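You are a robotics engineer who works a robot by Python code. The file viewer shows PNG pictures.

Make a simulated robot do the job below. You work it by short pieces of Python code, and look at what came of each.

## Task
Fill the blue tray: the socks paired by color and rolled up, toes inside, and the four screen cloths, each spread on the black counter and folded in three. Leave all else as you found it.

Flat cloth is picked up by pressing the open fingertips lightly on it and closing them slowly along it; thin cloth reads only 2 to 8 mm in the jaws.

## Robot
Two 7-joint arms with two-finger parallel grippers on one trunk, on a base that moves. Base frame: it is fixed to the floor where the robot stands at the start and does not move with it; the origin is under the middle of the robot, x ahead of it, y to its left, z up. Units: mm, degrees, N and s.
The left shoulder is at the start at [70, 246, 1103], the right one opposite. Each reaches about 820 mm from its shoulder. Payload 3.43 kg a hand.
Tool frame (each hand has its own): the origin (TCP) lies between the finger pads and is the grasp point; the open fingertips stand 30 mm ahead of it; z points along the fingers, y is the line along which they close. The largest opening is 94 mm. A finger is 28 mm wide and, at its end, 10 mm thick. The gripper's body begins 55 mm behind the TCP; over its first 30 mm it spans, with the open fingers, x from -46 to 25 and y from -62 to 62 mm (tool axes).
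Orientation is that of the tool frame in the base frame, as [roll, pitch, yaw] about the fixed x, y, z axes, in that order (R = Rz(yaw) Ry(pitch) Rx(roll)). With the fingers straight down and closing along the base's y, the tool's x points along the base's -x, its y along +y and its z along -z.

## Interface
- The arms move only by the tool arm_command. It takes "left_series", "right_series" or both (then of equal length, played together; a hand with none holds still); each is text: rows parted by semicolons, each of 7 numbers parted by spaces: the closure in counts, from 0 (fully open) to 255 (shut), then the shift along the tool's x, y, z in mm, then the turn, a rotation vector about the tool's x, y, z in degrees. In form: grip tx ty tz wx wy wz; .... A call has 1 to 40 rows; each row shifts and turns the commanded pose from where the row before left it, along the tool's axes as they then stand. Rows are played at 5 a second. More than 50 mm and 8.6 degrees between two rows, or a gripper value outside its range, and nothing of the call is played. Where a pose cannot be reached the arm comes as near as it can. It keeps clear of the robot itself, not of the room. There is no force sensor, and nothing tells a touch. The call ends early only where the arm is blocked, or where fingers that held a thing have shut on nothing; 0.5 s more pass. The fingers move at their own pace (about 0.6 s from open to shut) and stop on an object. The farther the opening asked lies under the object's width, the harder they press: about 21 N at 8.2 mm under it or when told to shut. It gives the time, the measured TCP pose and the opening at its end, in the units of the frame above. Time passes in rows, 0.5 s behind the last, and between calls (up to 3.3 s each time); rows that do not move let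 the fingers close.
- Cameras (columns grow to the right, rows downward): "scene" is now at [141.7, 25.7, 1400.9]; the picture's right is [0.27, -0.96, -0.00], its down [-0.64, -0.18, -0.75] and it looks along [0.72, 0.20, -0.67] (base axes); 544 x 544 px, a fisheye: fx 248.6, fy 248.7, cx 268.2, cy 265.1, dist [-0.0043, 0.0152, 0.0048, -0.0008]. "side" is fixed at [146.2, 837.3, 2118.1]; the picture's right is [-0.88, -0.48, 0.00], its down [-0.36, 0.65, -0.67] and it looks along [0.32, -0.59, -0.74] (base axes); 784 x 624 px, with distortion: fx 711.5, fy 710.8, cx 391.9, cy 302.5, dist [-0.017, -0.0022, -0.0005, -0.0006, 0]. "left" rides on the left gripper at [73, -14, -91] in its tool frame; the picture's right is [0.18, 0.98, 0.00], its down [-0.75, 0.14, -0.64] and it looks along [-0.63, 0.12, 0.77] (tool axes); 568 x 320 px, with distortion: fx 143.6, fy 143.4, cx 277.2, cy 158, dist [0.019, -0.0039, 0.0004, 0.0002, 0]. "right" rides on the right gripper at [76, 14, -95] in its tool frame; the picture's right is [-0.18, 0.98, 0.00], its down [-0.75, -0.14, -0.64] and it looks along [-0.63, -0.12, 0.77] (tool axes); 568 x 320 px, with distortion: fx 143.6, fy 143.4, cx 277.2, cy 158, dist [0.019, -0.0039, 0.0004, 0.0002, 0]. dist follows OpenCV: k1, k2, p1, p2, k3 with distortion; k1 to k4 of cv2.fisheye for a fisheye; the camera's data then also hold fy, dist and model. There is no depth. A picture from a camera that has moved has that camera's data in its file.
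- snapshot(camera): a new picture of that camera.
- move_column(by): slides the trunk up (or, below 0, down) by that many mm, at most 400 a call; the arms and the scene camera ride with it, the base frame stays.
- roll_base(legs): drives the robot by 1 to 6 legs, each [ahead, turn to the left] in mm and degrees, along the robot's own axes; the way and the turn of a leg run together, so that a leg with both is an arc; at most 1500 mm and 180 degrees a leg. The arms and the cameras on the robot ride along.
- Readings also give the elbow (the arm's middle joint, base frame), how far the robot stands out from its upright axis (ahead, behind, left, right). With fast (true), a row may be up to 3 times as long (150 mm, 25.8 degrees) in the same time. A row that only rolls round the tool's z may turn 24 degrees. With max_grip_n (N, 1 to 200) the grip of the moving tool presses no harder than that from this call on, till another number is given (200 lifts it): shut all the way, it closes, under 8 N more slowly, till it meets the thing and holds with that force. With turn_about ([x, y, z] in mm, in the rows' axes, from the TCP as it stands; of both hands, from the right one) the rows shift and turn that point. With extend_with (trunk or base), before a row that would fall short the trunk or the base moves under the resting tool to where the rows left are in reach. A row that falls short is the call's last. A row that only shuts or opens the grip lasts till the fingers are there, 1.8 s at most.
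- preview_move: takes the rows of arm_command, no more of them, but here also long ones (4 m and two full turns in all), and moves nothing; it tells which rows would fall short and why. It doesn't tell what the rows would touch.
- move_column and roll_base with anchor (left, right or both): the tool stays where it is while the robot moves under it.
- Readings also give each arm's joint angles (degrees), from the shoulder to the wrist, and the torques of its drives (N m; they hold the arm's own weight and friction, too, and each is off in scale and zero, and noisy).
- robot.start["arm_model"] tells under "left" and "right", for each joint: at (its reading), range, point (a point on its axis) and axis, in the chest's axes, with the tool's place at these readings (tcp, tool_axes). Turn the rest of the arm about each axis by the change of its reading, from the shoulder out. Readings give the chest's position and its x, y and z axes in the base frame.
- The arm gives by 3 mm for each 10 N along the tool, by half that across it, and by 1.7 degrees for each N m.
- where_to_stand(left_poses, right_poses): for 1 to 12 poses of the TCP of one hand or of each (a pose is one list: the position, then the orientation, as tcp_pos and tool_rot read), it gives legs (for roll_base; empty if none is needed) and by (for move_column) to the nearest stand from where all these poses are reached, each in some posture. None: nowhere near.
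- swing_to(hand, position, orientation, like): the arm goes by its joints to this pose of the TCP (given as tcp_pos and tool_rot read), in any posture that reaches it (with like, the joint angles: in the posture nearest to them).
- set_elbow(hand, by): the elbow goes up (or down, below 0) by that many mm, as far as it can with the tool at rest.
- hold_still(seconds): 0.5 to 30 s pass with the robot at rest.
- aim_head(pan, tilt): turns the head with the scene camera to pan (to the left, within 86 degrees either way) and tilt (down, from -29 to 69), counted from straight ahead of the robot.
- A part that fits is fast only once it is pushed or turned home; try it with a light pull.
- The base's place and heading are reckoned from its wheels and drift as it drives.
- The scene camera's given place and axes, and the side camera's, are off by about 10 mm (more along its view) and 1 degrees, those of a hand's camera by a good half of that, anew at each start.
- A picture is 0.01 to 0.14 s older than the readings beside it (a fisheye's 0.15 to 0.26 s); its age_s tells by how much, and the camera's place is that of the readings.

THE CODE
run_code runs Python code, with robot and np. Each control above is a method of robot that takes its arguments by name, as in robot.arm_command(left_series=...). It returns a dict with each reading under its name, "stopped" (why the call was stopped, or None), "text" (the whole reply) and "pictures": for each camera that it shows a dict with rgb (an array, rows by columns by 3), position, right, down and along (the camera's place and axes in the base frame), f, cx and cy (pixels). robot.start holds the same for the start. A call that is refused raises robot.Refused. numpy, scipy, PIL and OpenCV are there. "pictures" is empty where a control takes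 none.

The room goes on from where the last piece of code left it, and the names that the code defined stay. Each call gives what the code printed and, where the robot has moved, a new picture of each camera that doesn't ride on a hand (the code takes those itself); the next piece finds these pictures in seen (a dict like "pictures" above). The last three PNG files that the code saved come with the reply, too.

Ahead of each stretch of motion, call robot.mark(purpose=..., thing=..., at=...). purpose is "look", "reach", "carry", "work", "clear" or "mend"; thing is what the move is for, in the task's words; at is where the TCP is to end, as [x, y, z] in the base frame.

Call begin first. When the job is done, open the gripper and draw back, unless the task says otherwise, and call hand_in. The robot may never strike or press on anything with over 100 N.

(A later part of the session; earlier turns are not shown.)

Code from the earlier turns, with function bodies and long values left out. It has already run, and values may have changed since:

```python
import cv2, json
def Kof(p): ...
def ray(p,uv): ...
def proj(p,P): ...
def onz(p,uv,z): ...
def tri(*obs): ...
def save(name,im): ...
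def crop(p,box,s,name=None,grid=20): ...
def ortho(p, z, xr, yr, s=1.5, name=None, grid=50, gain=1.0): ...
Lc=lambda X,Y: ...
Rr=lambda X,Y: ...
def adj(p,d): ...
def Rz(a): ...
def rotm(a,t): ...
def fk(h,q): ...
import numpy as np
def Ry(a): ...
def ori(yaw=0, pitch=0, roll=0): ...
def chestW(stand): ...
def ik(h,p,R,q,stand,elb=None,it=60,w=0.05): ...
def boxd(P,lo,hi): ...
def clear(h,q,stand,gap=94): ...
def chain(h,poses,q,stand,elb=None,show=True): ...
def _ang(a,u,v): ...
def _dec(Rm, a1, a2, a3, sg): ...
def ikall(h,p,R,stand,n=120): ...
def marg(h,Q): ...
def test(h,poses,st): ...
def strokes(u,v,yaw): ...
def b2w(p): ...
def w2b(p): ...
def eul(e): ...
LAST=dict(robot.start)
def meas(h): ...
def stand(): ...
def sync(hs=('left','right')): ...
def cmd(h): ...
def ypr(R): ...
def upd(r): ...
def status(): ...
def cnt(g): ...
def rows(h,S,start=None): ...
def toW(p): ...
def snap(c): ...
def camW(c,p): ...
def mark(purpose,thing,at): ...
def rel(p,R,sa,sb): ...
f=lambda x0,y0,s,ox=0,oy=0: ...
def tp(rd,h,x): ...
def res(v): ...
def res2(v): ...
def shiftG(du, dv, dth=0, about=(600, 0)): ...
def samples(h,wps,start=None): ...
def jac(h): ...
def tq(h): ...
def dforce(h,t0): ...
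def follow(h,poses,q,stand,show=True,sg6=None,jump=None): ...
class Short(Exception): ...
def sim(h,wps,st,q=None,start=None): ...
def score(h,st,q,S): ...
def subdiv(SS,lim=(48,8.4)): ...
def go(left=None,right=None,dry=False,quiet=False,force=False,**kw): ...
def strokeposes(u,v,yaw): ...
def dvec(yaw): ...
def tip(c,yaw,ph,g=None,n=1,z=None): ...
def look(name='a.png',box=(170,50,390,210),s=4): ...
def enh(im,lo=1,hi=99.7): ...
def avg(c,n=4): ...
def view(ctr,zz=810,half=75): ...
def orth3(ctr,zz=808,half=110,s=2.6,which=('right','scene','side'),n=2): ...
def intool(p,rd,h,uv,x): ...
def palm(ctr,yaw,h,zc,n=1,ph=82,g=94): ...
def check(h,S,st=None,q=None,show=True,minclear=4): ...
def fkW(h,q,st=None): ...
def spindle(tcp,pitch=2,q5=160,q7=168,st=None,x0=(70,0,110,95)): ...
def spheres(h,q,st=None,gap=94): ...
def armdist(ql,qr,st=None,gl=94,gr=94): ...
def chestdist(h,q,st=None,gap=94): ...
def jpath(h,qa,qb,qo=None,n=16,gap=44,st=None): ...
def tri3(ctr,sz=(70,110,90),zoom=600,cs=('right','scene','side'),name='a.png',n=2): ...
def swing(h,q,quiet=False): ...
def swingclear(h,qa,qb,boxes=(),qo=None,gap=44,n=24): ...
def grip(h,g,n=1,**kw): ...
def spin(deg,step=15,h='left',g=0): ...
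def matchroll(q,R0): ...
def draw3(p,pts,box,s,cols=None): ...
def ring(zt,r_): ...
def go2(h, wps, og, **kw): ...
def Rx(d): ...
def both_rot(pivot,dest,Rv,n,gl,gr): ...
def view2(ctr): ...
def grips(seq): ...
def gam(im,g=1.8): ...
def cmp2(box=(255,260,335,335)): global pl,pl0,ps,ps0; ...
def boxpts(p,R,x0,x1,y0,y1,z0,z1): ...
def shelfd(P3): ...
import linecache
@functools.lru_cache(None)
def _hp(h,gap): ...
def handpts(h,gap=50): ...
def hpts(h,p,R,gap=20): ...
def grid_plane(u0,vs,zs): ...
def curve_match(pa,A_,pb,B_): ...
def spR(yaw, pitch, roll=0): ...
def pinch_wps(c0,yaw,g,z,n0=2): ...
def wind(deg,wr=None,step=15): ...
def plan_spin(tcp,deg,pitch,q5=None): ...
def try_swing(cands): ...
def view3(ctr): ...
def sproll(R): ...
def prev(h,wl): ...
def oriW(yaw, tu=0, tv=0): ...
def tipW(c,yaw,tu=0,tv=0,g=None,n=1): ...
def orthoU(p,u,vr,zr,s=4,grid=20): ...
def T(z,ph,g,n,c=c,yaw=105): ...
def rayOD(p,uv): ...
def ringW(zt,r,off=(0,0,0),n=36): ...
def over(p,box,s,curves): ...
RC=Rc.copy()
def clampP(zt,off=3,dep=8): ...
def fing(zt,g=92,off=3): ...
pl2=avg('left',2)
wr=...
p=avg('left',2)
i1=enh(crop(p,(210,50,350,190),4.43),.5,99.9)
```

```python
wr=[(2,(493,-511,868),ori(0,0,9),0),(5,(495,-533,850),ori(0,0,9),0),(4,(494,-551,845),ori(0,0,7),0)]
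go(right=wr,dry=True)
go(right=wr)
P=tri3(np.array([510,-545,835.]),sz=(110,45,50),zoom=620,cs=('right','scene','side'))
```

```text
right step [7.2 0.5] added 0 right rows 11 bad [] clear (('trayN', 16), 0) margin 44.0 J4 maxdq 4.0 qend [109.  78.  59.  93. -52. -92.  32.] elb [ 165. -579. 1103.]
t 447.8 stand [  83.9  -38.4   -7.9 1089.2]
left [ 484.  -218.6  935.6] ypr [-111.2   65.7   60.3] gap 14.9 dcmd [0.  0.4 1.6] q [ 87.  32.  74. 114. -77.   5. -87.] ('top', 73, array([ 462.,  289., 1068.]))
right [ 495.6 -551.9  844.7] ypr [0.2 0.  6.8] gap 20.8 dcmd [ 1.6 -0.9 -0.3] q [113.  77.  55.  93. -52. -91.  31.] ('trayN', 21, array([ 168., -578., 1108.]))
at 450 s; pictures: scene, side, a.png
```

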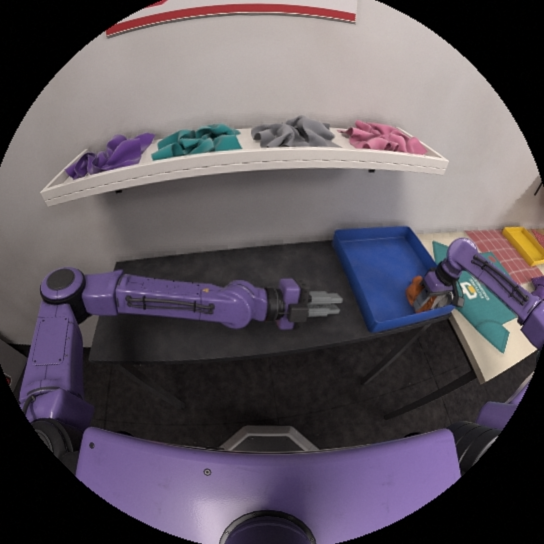

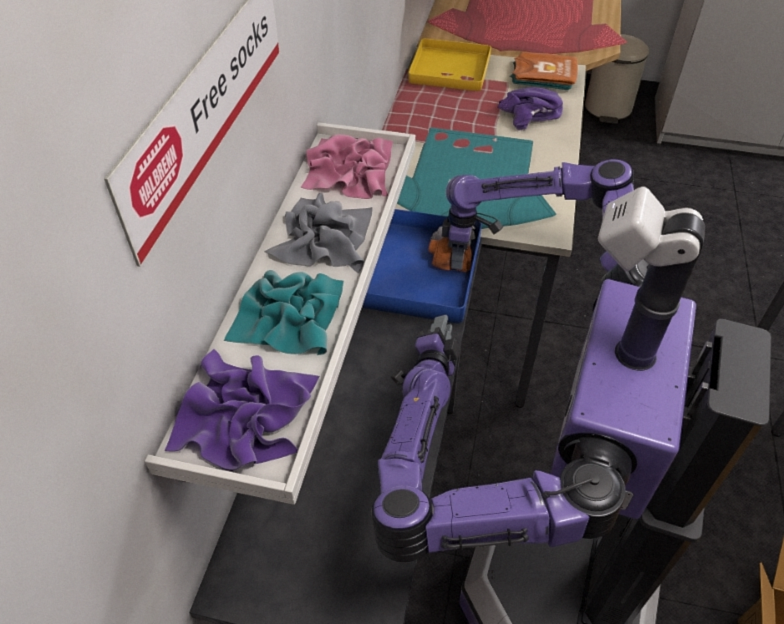

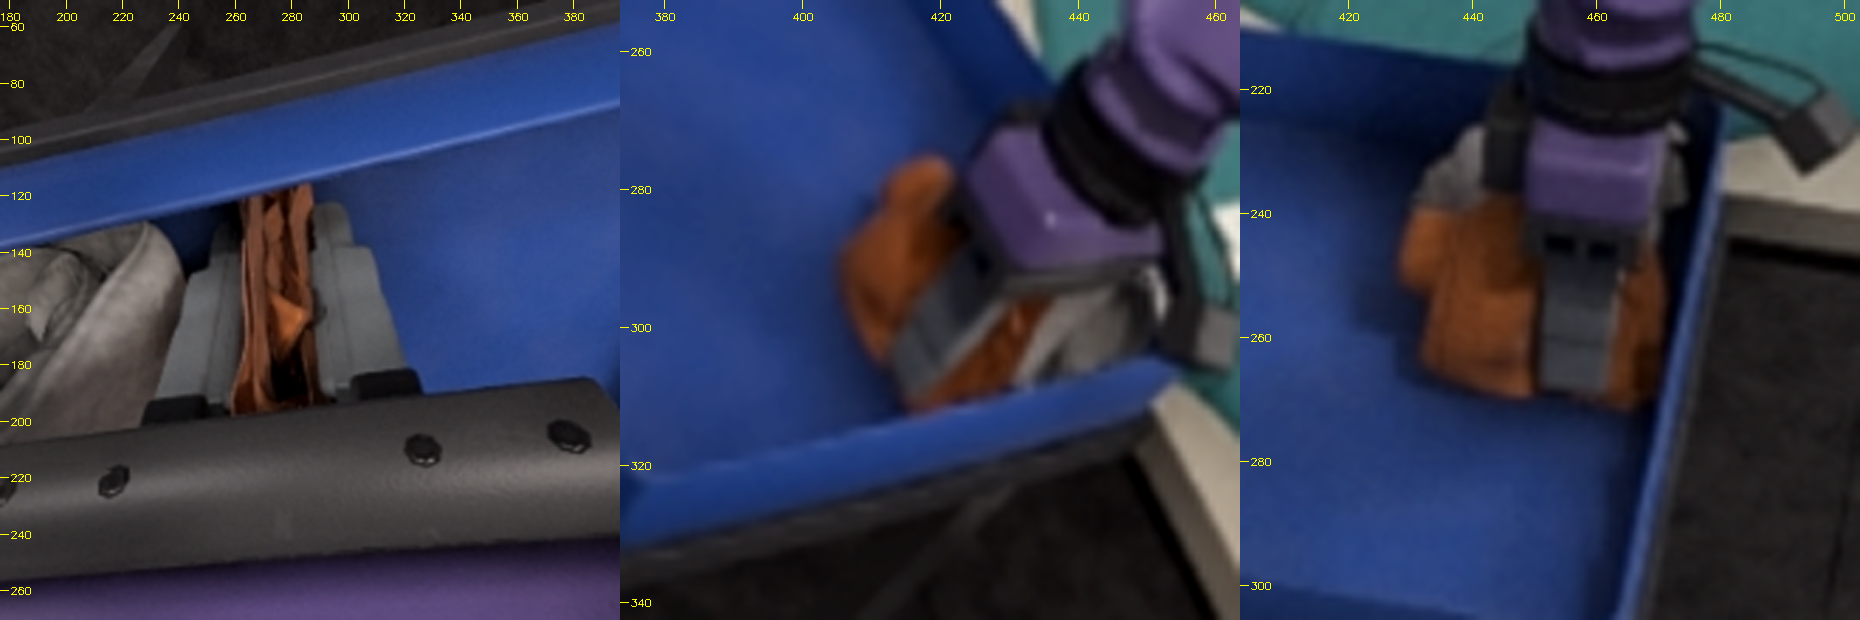

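```python
mark('clear','orange sock roll',(490,-525,930))
wr=[(1,(494,-552,842),ori(0,0,8),20),(8,(493,-535,843),ori(0,0,8),68),(1,(493,-535,843),ori(0,0,8),68)]
go(right=wr)
P=tri3(np.array([510,-545,835.]),sz=(110,45,50),zoom=620,cs=('right','scene','side'))
```

```text
t 452.6 stand [  84.   -38.5   -7.9 1089.2]
left [ 484.1 -218.8  935.6] ypr [-111.3   65.6   60.2] gap 14.9 dcmd [0.1 0.2 1.6] q [ 87.  32.  74. 114. -77.   4. -87.] ('top', 73, array([ 462.,  289., 1068.]))
right [ 494.3 -536.4  842.4] ypr [-0.   0.1  7.8] gap 67.5 dcmd [ 1.3 -1.4 -0.6] q [113.  77.  54.  95. -52. -90.  33.] ('trayN', 21, array([ 167., -578., 1108.]))
at 453 s; pictures: scene, side, a.png
```

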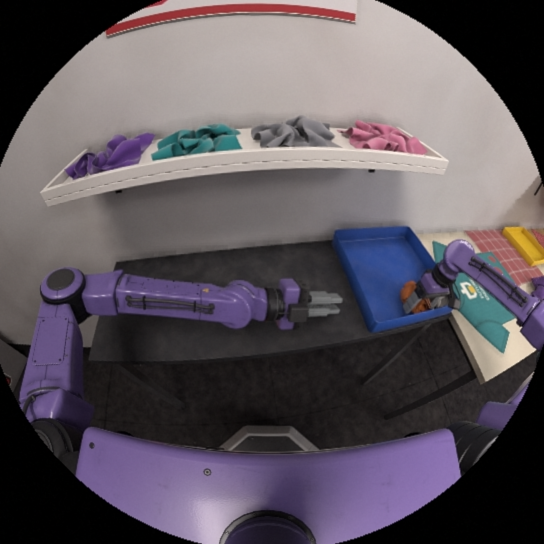

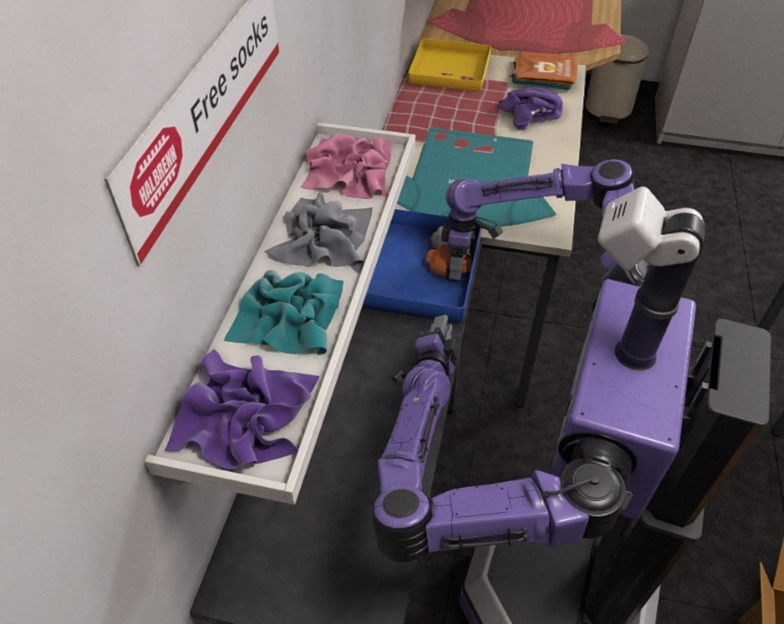

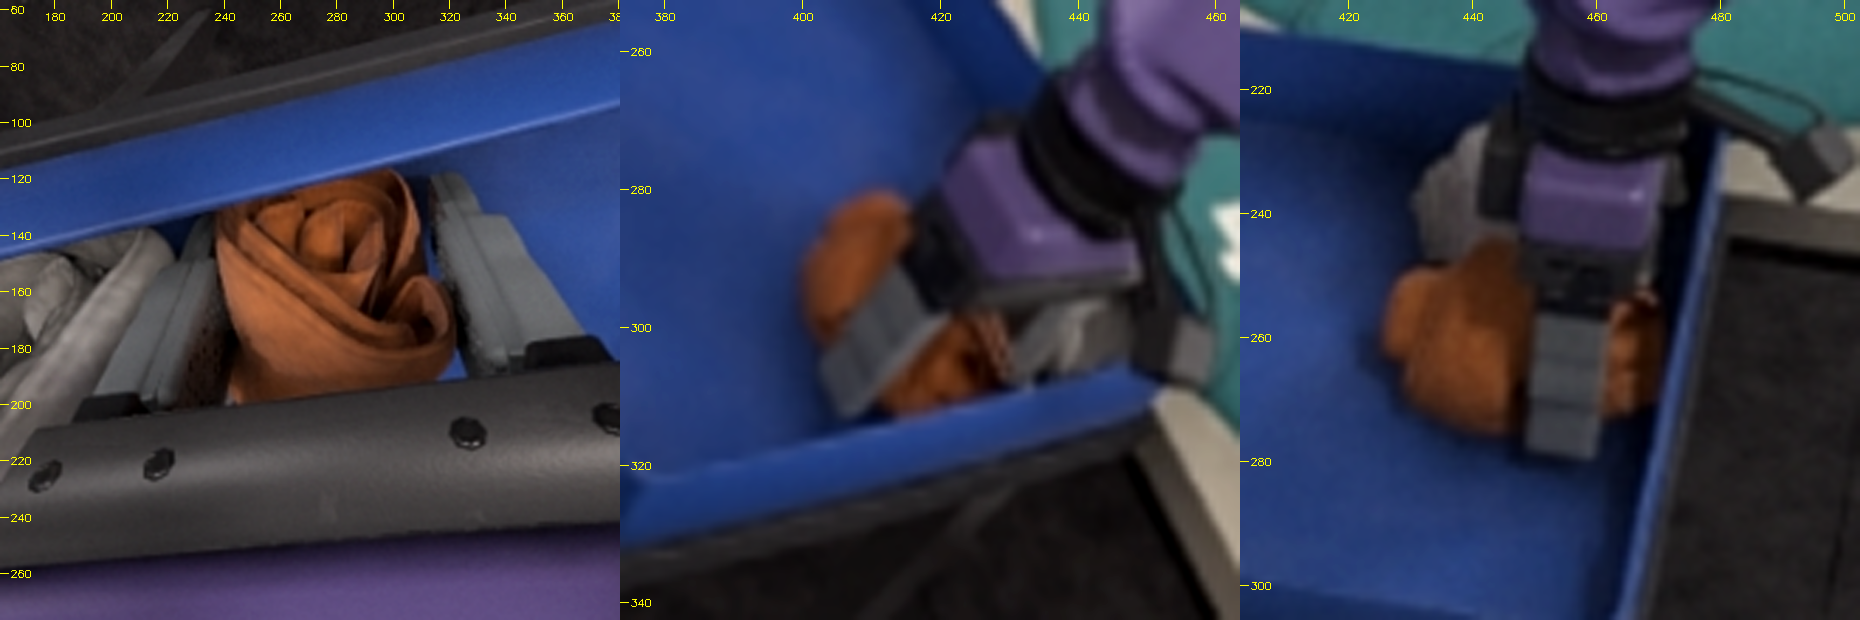

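```python
R_=ori(0,0,8)
wr=[(2,(492,-529,845),R_,84),(4,(489,-533,875),R_,84),(4,(488,-536,930),ori(0,0,4),84)]
go(right=wr)
P=tri3(np.array([510,-560,835.]),sz=(100,45,50),zoom=620,cs=('right','scene','side'))
p=avg('right',4)
save('b.png',np.hstack([cv2.resize(enh(crop(p,(160,70,340,190),6),.5,99.9),(900,600)),ortho(p,830,(420,620),(-700,-440),s=3,grid=20,gain=1.3)]))
```

```text
t 455.3 stand [  83.8  -38.4   -7.9 1089.2]
left [ 483.9 -218.7  935.7] ypr [-111.2   65.7   60.3] gap 14.9 dcmd [-0.1  0.3  1.7] q [ 87.  32.  74. 114. -77.   4. -87.] ('top', 73, array([ 462.,  289., 1068.]))
right [ 488.9 -537.3  929.4] ypr [0.2 0.5 3.9] gap 84.5 dcmd [ 0.9 -1.3 -0.6] q [ 125.   79.   56.   99.  -46. -107.   44.] ('trayN', 43, array([ 153., -579., 1120.]))
at 455 s; pictures: scene, side, a.png, b.png
```

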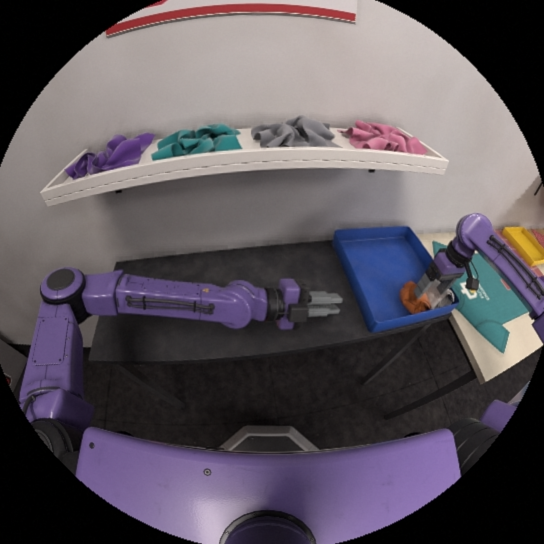

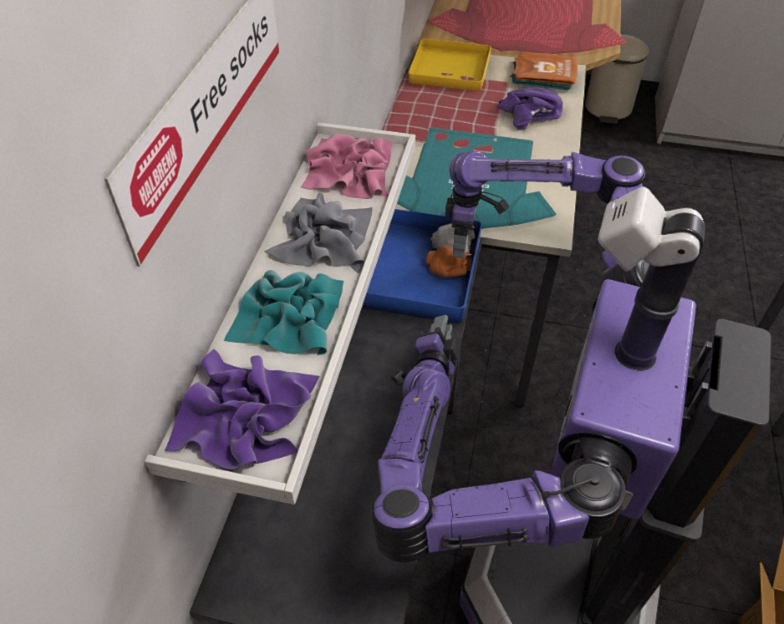

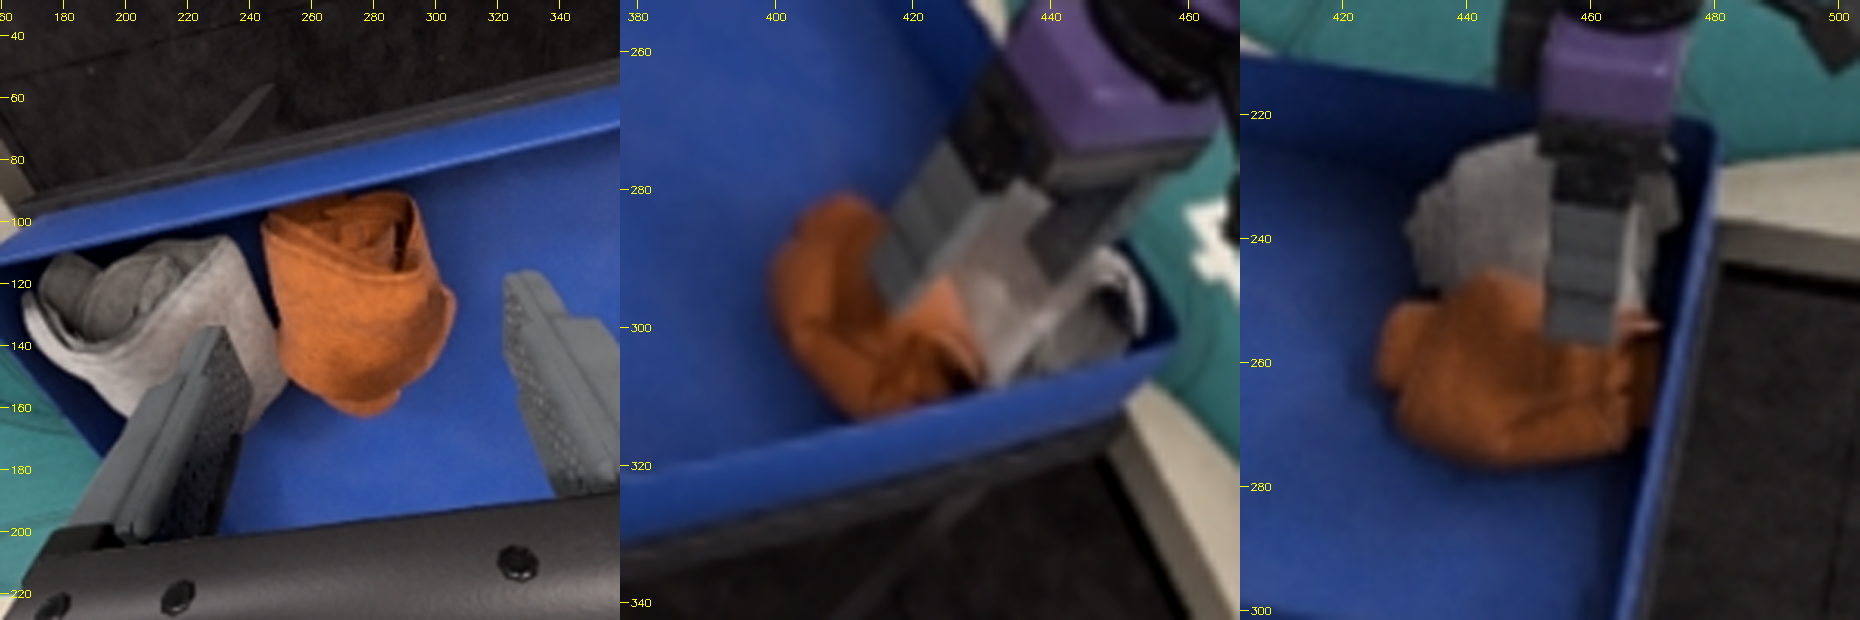

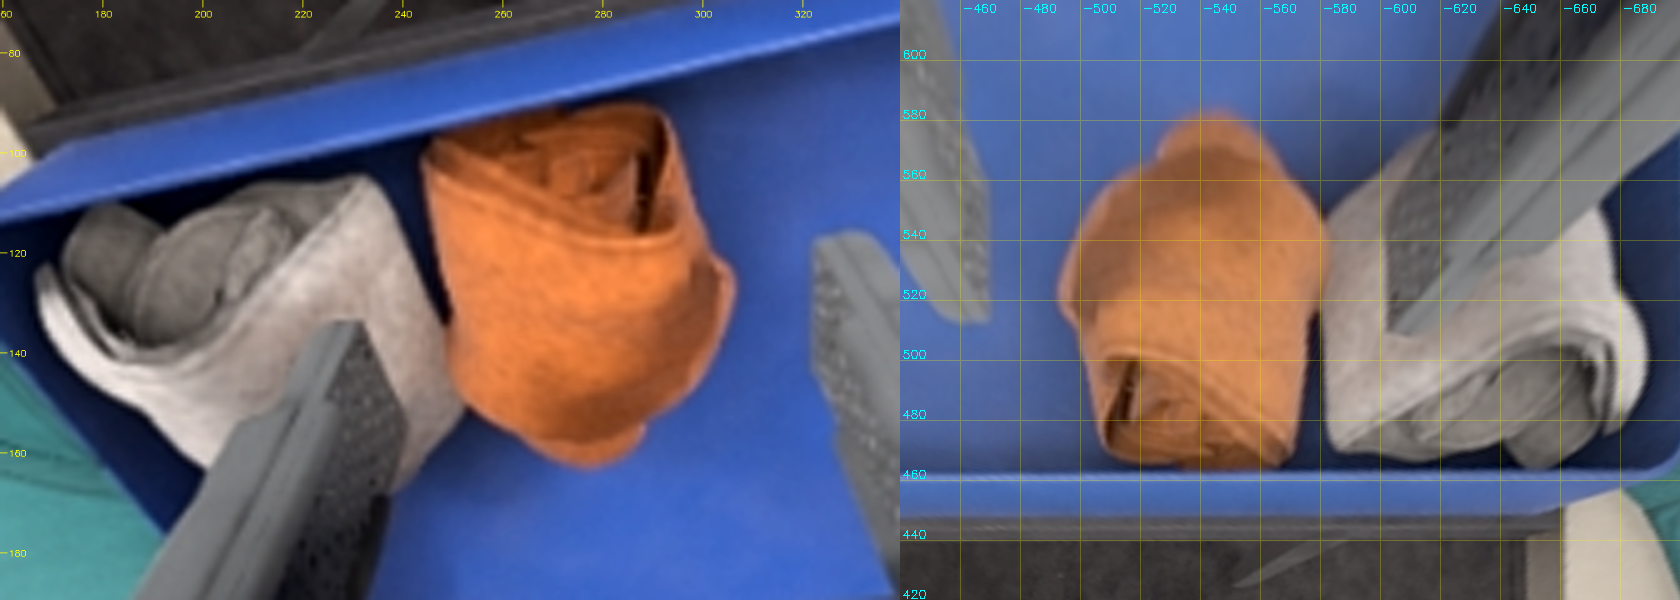

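```python
sd=avg('side',8); sc=avg('scene',6)
save('a.png',ortho(sd,1200,(590,860),(-100,360),s=4,grid=50,gain=1.2))
save('b.png',ortho(sd,1200,(590,860),(-530,-70),s=4,grid=50,gain=1.2))
save('c.png',enh(crop(sc,(50,105,450,190),4.6),.5,99.9))
print(sd['position'],sc['position'])
```

```text
[ 380.11806603  751.99380468 2125.97778573] [ 217.8675695   -60.05462463 1370.63750259]
at 455 s; pictures: a.png, b.png, c.png
```

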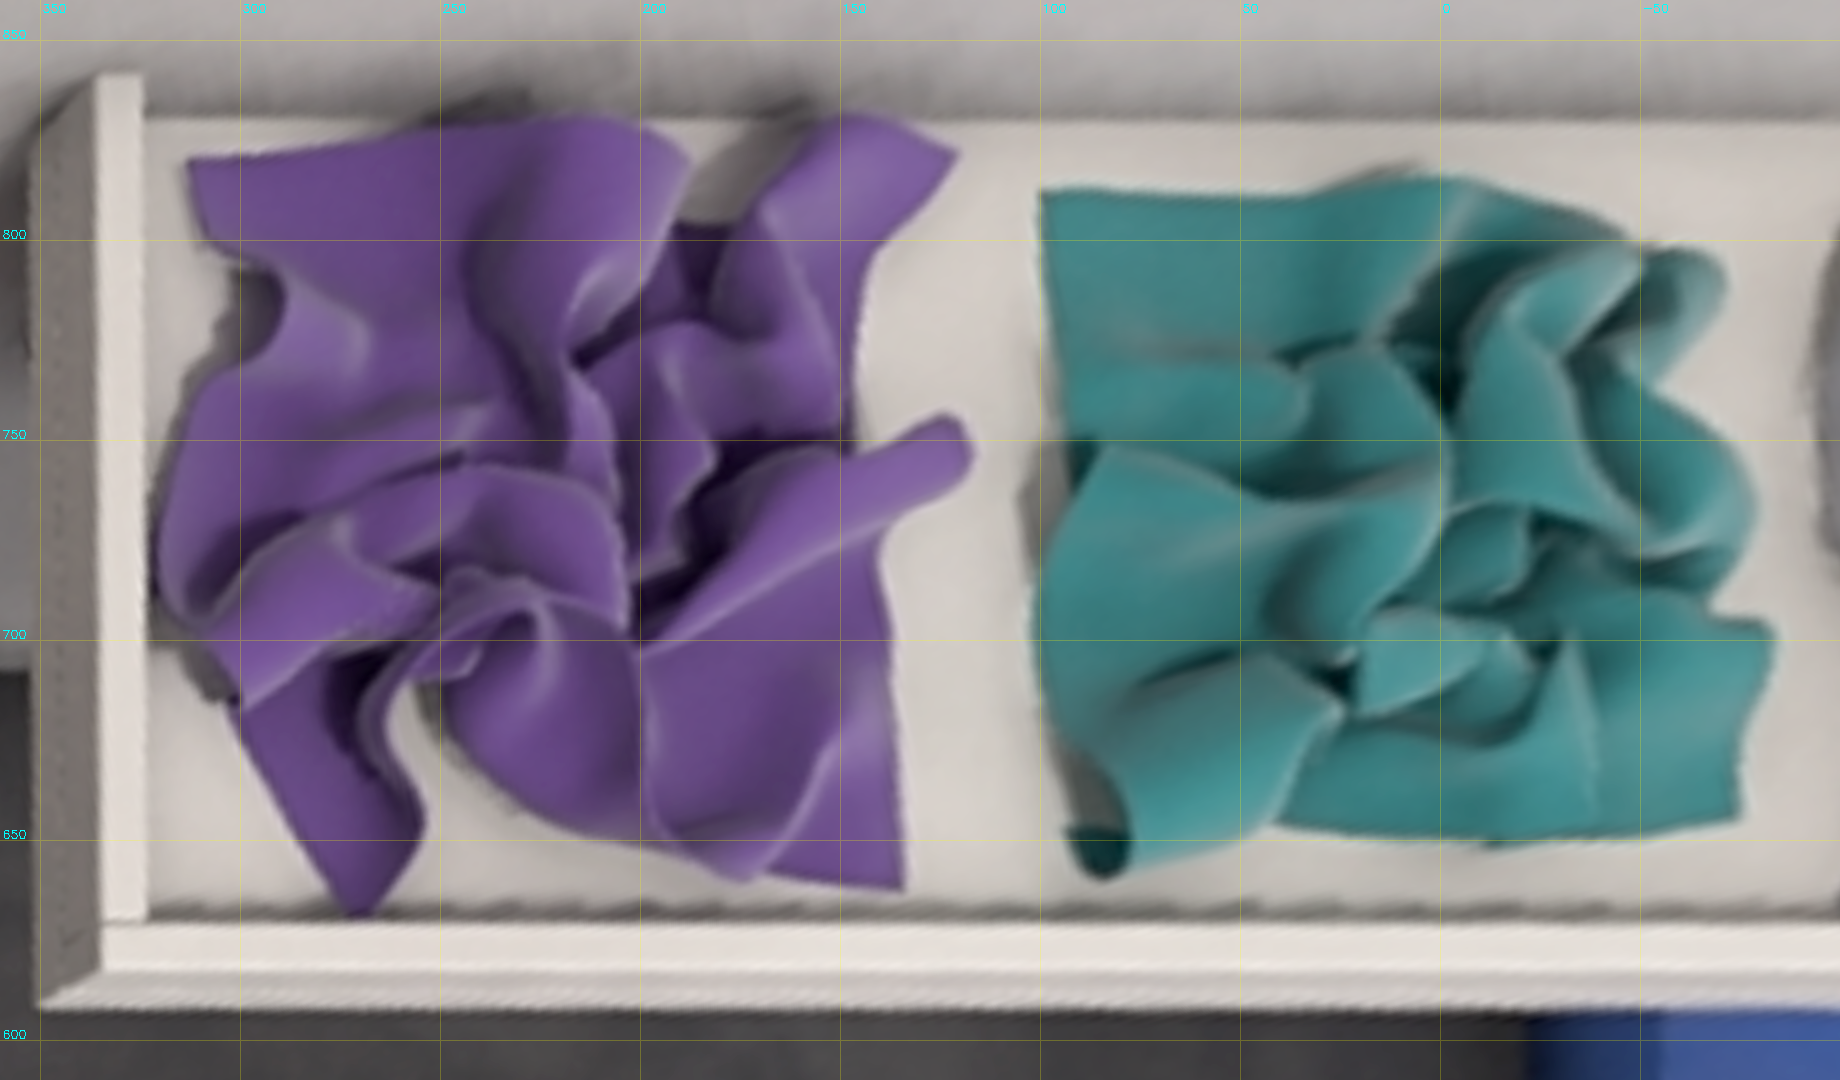

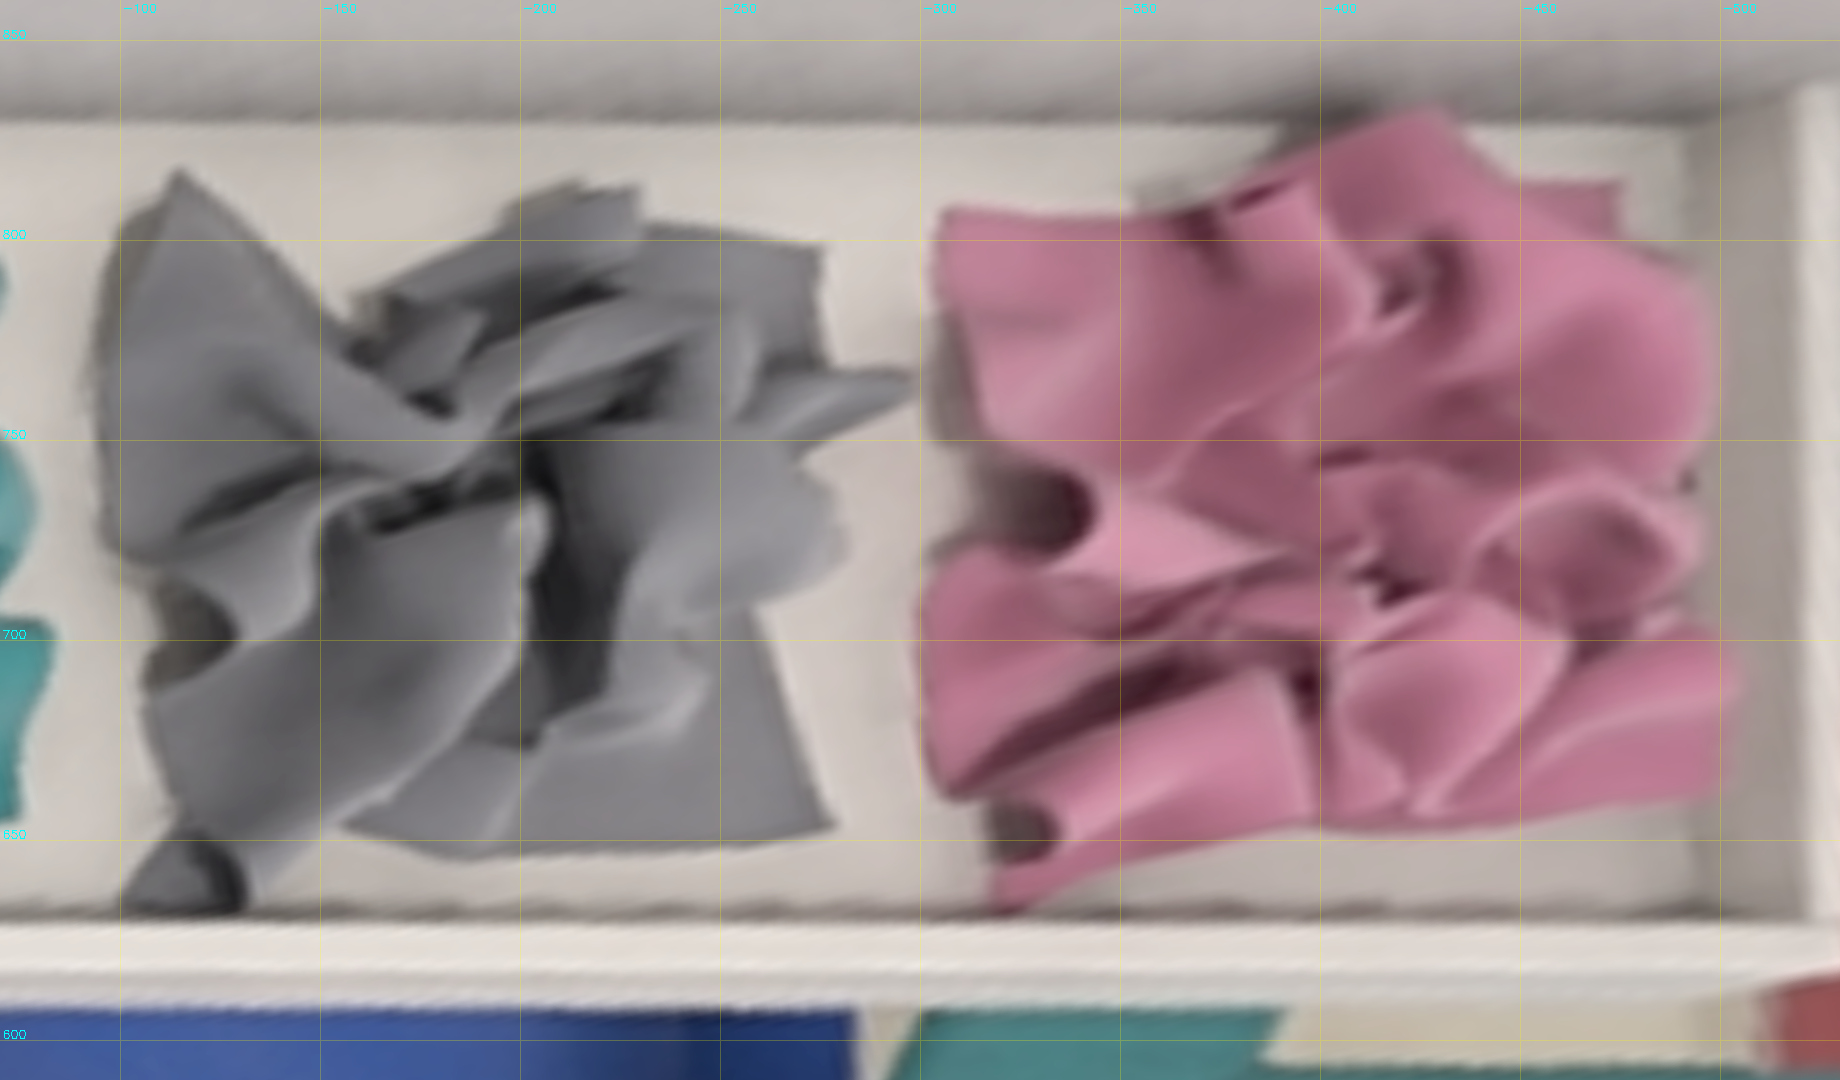

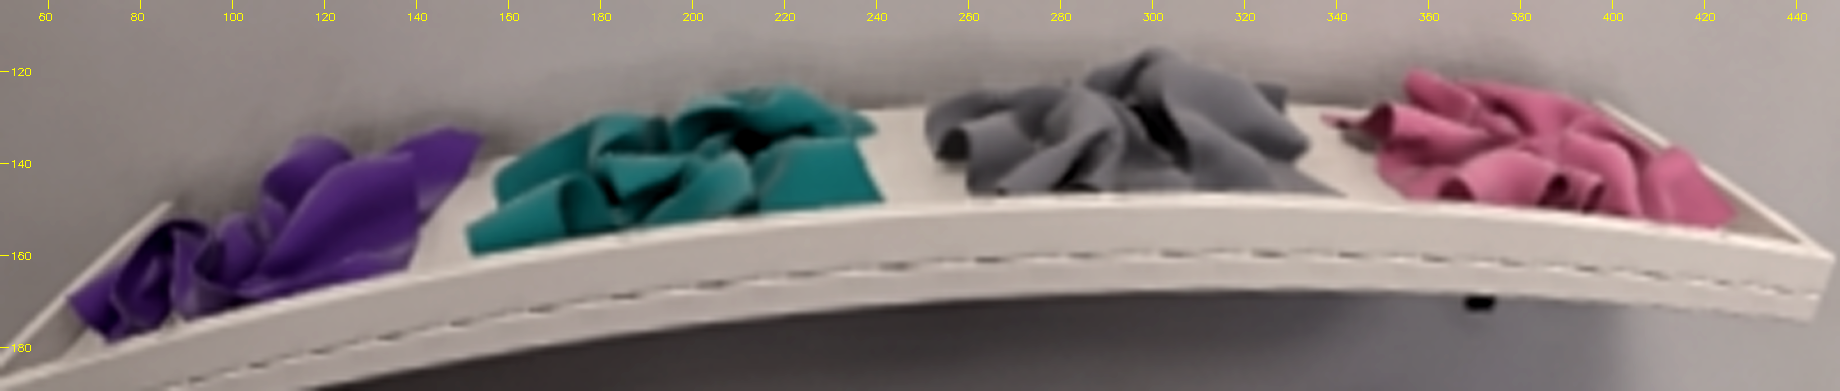

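```python
p_,R_,Ps=fkW('left',np.array(LAST['left_joint angles'])); print(Ps.round(),p_.round())
print([round(float(np.linalg.norm(Ps[i]-Ps[j]))) for i,j in ((1,3),(3,5))],np.linalg.norm(Ps[5]-p_))
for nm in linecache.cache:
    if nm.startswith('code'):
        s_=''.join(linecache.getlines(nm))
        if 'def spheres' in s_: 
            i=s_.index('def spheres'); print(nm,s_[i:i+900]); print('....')
import glob; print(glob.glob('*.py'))
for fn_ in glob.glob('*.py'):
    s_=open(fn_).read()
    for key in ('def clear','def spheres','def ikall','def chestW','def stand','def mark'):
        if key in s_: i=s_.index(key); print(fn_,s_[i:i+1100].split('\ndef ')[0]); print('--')
```

```text
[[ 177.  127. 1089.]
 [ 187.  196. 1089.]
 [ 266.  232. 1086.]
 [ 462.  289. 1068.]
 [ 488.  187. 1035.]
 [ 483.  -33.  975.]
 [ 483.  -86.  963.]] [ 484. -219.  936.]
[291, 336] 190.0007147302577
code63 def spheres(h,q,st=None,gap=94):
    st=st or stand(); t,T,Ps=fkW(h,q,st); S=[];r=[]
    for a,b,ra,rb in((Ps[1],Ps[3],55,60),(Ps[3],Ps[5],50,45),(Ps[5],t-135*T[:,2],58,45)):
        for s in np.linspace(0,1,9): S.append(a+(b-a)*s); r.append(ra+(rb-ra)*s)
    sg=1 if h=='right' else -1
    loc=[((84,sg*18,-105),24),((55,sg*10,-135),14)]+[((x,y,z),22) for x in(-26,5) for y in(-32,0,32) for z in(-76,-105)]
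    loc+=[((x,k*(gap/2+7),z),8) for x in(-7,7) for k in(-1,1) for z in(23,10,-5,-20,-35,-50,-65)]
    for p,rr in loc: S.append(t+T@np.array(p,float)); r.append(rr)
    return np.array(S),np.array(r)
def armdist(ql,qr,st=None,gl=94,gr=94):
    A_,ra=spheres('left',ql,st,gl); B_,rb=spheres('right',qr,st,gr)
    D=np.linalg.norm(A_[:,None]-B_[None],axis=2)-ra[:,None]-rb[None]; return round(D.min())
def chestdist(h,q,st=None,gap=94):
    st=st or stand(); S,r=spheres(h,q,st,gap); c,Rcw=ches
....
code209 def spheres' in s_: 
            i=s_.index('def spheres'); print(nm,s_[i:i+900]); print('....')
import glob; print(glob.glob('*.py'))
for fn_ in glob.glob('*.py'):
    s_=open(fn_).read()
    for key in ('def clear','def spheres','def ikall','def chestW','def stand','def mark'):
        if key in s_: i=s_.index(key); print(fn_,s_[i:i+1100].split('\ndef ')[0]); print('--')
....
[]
at 455 s; pictures: none, as the robot has not moved
```

```python
print([l for l in robot.start['text'].split('\n') if 'stands' in l or 'trunk' in l or 'chest' in l])
i1=ortho(sd,0,(-500,900),(-1300,500),s=.6,grid=100,gain=2.0)
i2=ortho(sd,770,(-500,900),(-1300,500),s=.45,grid=100,gain=1.3)
save('a.png',i1); save('b.png',i2)
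save('c.png',np.hstack([ortho(sc,z_,(150,900),(-900,500),s=.6,grid=100,gain=2.2) for z_ in (0,250)]))
```

```text
['trunk travel left (down, up): [-683.0, 157.0]', 'stands out: [500.0, 270.0, 380.0, 390.0]', 'chest position: [0.2, -0.0, 1102.6]', 'chest axes: [[1.0, 0.0, -0.0002], [0.0, 1.0, 0.0001], [0.0002, -0.0001, 1.0]]']
at 455 s; pictures: a.png, b.png, c.png
```

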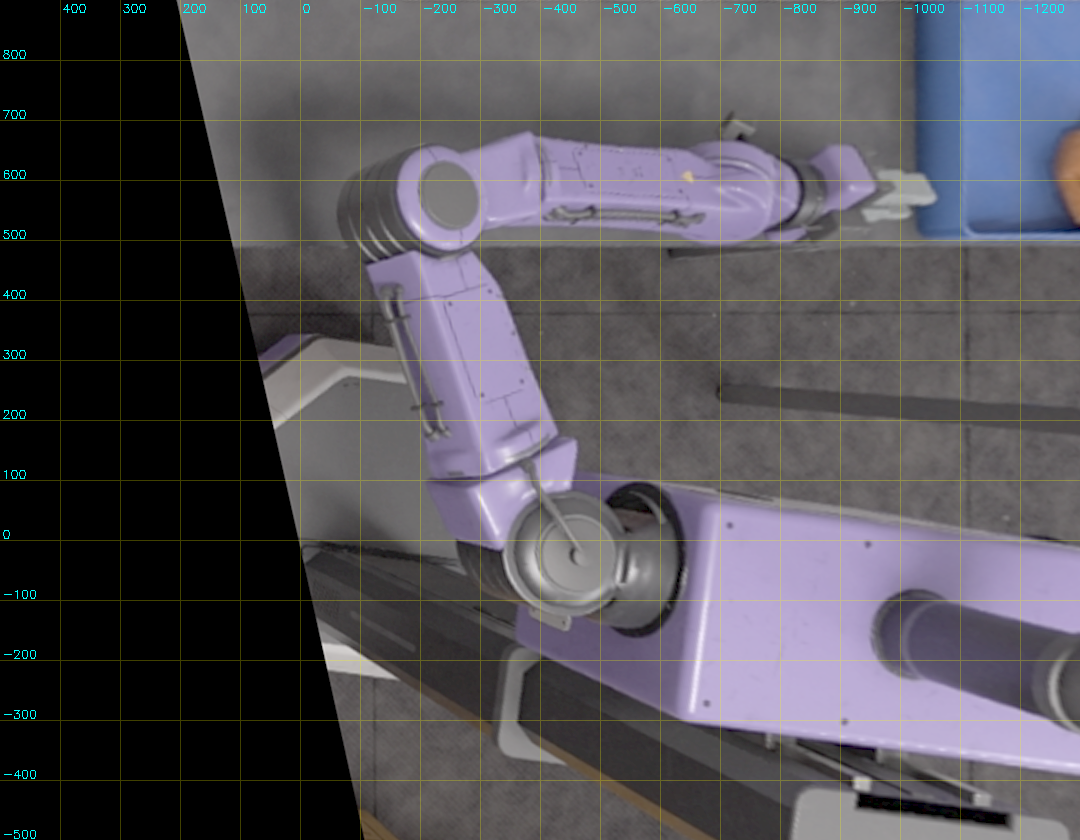

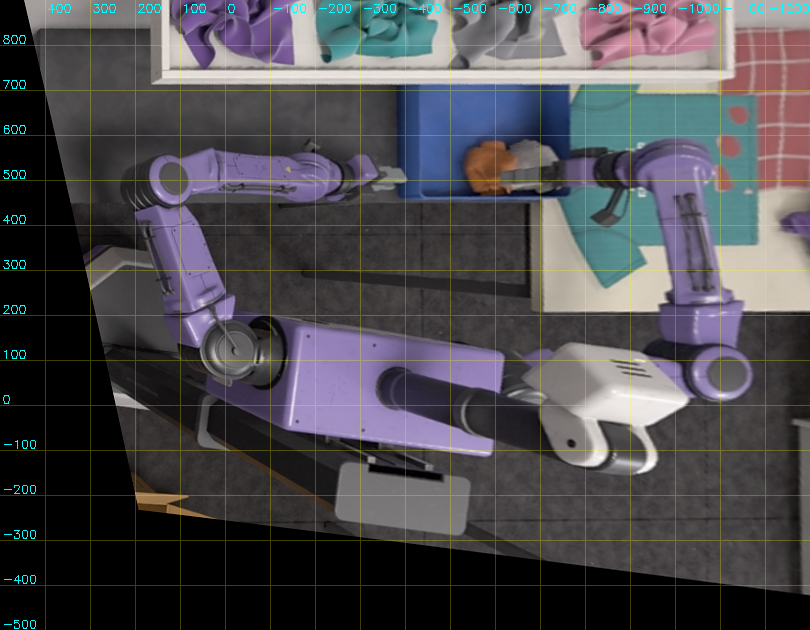

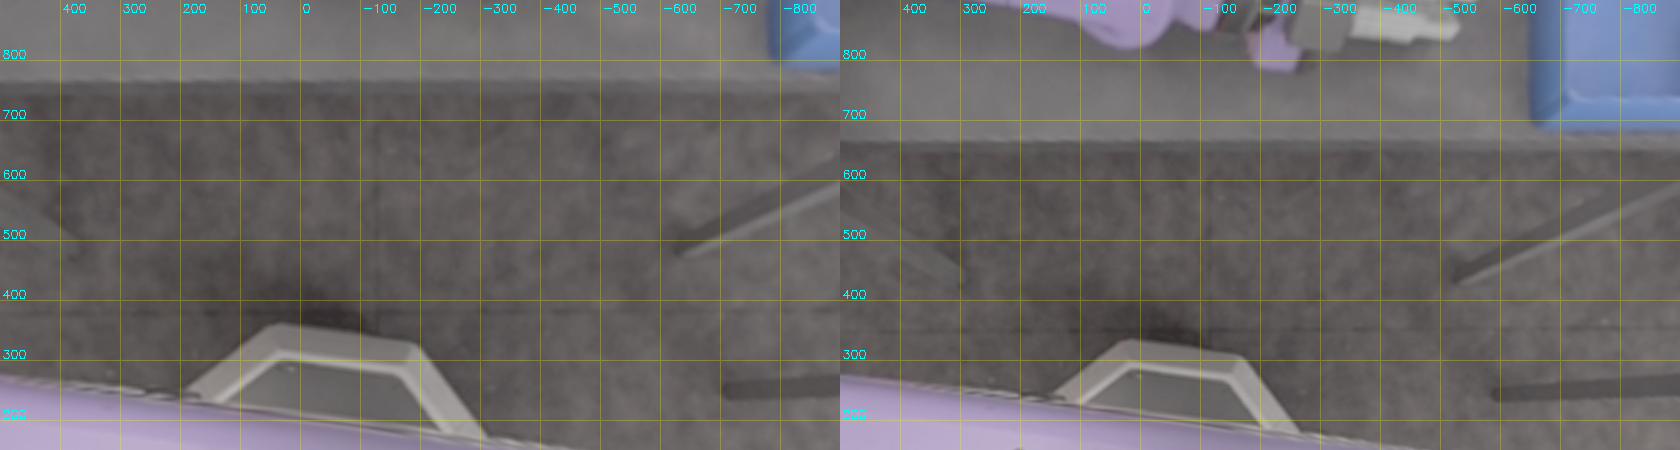

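```python
def best(h,wp,st,gap=30,sg=None,full=False):
    Q,E=ikall(h,wp[1],wp[2],st,60)
    if not len(Q): return None
    m=marg(h,Q); k=m>3
    if sg: k&=np.sign(Q[:,5])==sg
    if not k.any(): return None
    Q=Q[k];E=E[k];m=m[k]
    sc_=[]
    for q,e,mm in zip(Q[::2],E[::2],m[::2]):
        c=clear(h,q,st,gap)[1]; sc_.append(min(mm,25)+min(c,40)*.5-abs(e[2]-st[3])*.02)
    i=int(np.argmax(sc_))*2
    return Q[i],E[i],m[i],clear(h,Q[i],st,gap)[:2]
vL,vR=-50,-320
POSES={'left':{'hang':tipW((440,vL,1010),-90,0,0),'far':tipW((750,vL,801),-90,0,-10),'near':tipW((470,vL,801),-90),'nearend':tipW((660,vL,810),-90,-10),'end':tipW((610,vL,801),0,10),'tray1':tipW((750,-385,830),0,25,-10),'tray2':tipW((640,-385,830),0,15,-10)},
 'right':{'hang':tipW((440,vR,1010),90,0,0),'far':tipW((750,vR,801),90,0,10),'near':tipW((470,vR,801),90),'nearend':tipW((660,vR,810),90,-10),'end':tipW((610,vR,801),0,10),'tray1':tipW((750,-650,830),0,25,0),'tray2':tipW((640,-650,830),0,15,0)}}
for st_ in [(150,-250,0,1060),(150,-290,0,1060),(185,-250,0,1060),(185,-290,0,1060),(170,-250,-5,1060),(170,-290,5,1060),(200,-220,0,1060)]:
    print(st_)
    for h in POSES:
        out=[]
        for k,wp in POSES[h].items():
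            b=best(h,wp,st_,sg=-1)
            out.append(k+':'+('X' if b is None else 'q4=%d m%d c%d'%(b[0][3],b[2],b[3][1])))
        print('   ',h[0],' | '.join(out))
```

```text
(150, -250, 0, 1060)
    l hang:q4=138 m5 c109 | far:q4=74 m62 c17 | near:X | nearend:q4=90 m53 c73 | end:q4=121 m22 c80 | tray1:q4=64 m19 c-4 | tray2:q4=84 m25 c-4
    r hang:q4=128 m15 c102 | far:q4=68 m45 c14 | near:q4=132 m11 c23 | nearend:q4=81 m46 c23 | end:q4=112 m31 c8 | tray1:q4=95 m48 c-2 | tray2:q4=113 m30 c-1
(150, -290, 0, 1060)
    l hang:q4=138 m5 c109 | far:q4=74 m66 c17 | near:X | nearend:q4=91 m52 c73 | end:q4=122 m21 c80 | tray1:q4=73 m27 c-4 | tray2:q4=92 m33 c-4
    r hang:q4=122 m21 c95 | far:q4=64 m38 c14 | near:q4=127 m16 c23 | nearend:q4=77 m40 c23 | end:q4=108 m35 c8 | tray1:q4=98 m45 c-2 | tray2:q4=116 m27 c-1
(185, -250, 0, 1060)
    l hang:X | far:q4=86 m57 c17 | near:X | nearend:q4=100 m43 c73 | end:q4=129 m14 c80 | tray1:q4=74 m22 c-4 | tray2:q4=92 m26 c-4
    r hang:q4=132 m11 c80 | far:q4=80 m50 c14 | near:q4=138 m5 c23 | nearend:q4=91 m50 c23 | end:q4=120 m23 c8 | tray1:q4=104 m39 c-2 | tray2:q4=120 m17 c-1
(185, -290, 0, 1060)
    l hang:X | far:q4=85 m58 c17 | near:X | nearend:q4=100 m43 c73 | end:q4=130 m13 c80 | tray1:q4=83 m30 c-4 | tray2:q4=99 m34 c-4
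    r hang:q4=127 m16 c72 | far:q4=76 m44 c14 | near:q4=132 m11 c23 | nearend:q4=87 m43 c23 | end:q4=115 m28 c8 | tray1:q4=107 m36 c-2 | tray2:q4=123 m16 c-1
(170, -250, -5, 1060)
    l hang:X | far:q4=88 m55 c17 | near:X | nearend:q4=101 m42 c73 | end:q4=130 m13 c80 | tray1:q4=78 m28 c-4 | tray2:q4=94 m33 c-4
    r hang:q4=127 m16 c106 | far:q4=67 m39 c14 | near:q4=131 m12 c23 | nearend:q4=80 m41 c23 | end:q4=112 m31 c8 | tray1:q4=95 m48 c-2 | tray2:q4=113 m30 c-1
(170, -290, 5, 1060)
    l hang:q4=138 m5 c109 | far:q4=74 m59 c17 | near:X | nearend:q4=90 m53 c73 | end:q4=121 m22 c80 | tray1:q4=72 m21 c-4 | tray2:q4=91 m26 c-4
    r hang:q4=129 m14 c67 | far:q4=79 m50 c14 | near:q4=134 m9 c23 | nearend:q4=89 m50 c23 | end:q4=117 m26 c8 | tray1:q4=108 m35 c-2 | tray2:q4=124 m19 c-1
(200, -220, 0, 1060)
    l hang:X | far:q4=90 m53 c17 | near:X | nearend:q4=102 m41 c73 | end:q4=131 m12 c80 | tray1:q4=71 m17 c-4 | tray2:q4=88 m20 c-4
    r hang:q4=138 m5 c78 | far:q4=87 m56 c14 | near:X | nearend:q4=98 m45 c23 | end:q4=126 m17 c8 | tray1:q4=104 m39 c-2 | tray2:q4=120 m23 c-1
at 455 s; pictures: none, as the robot has not moved
```

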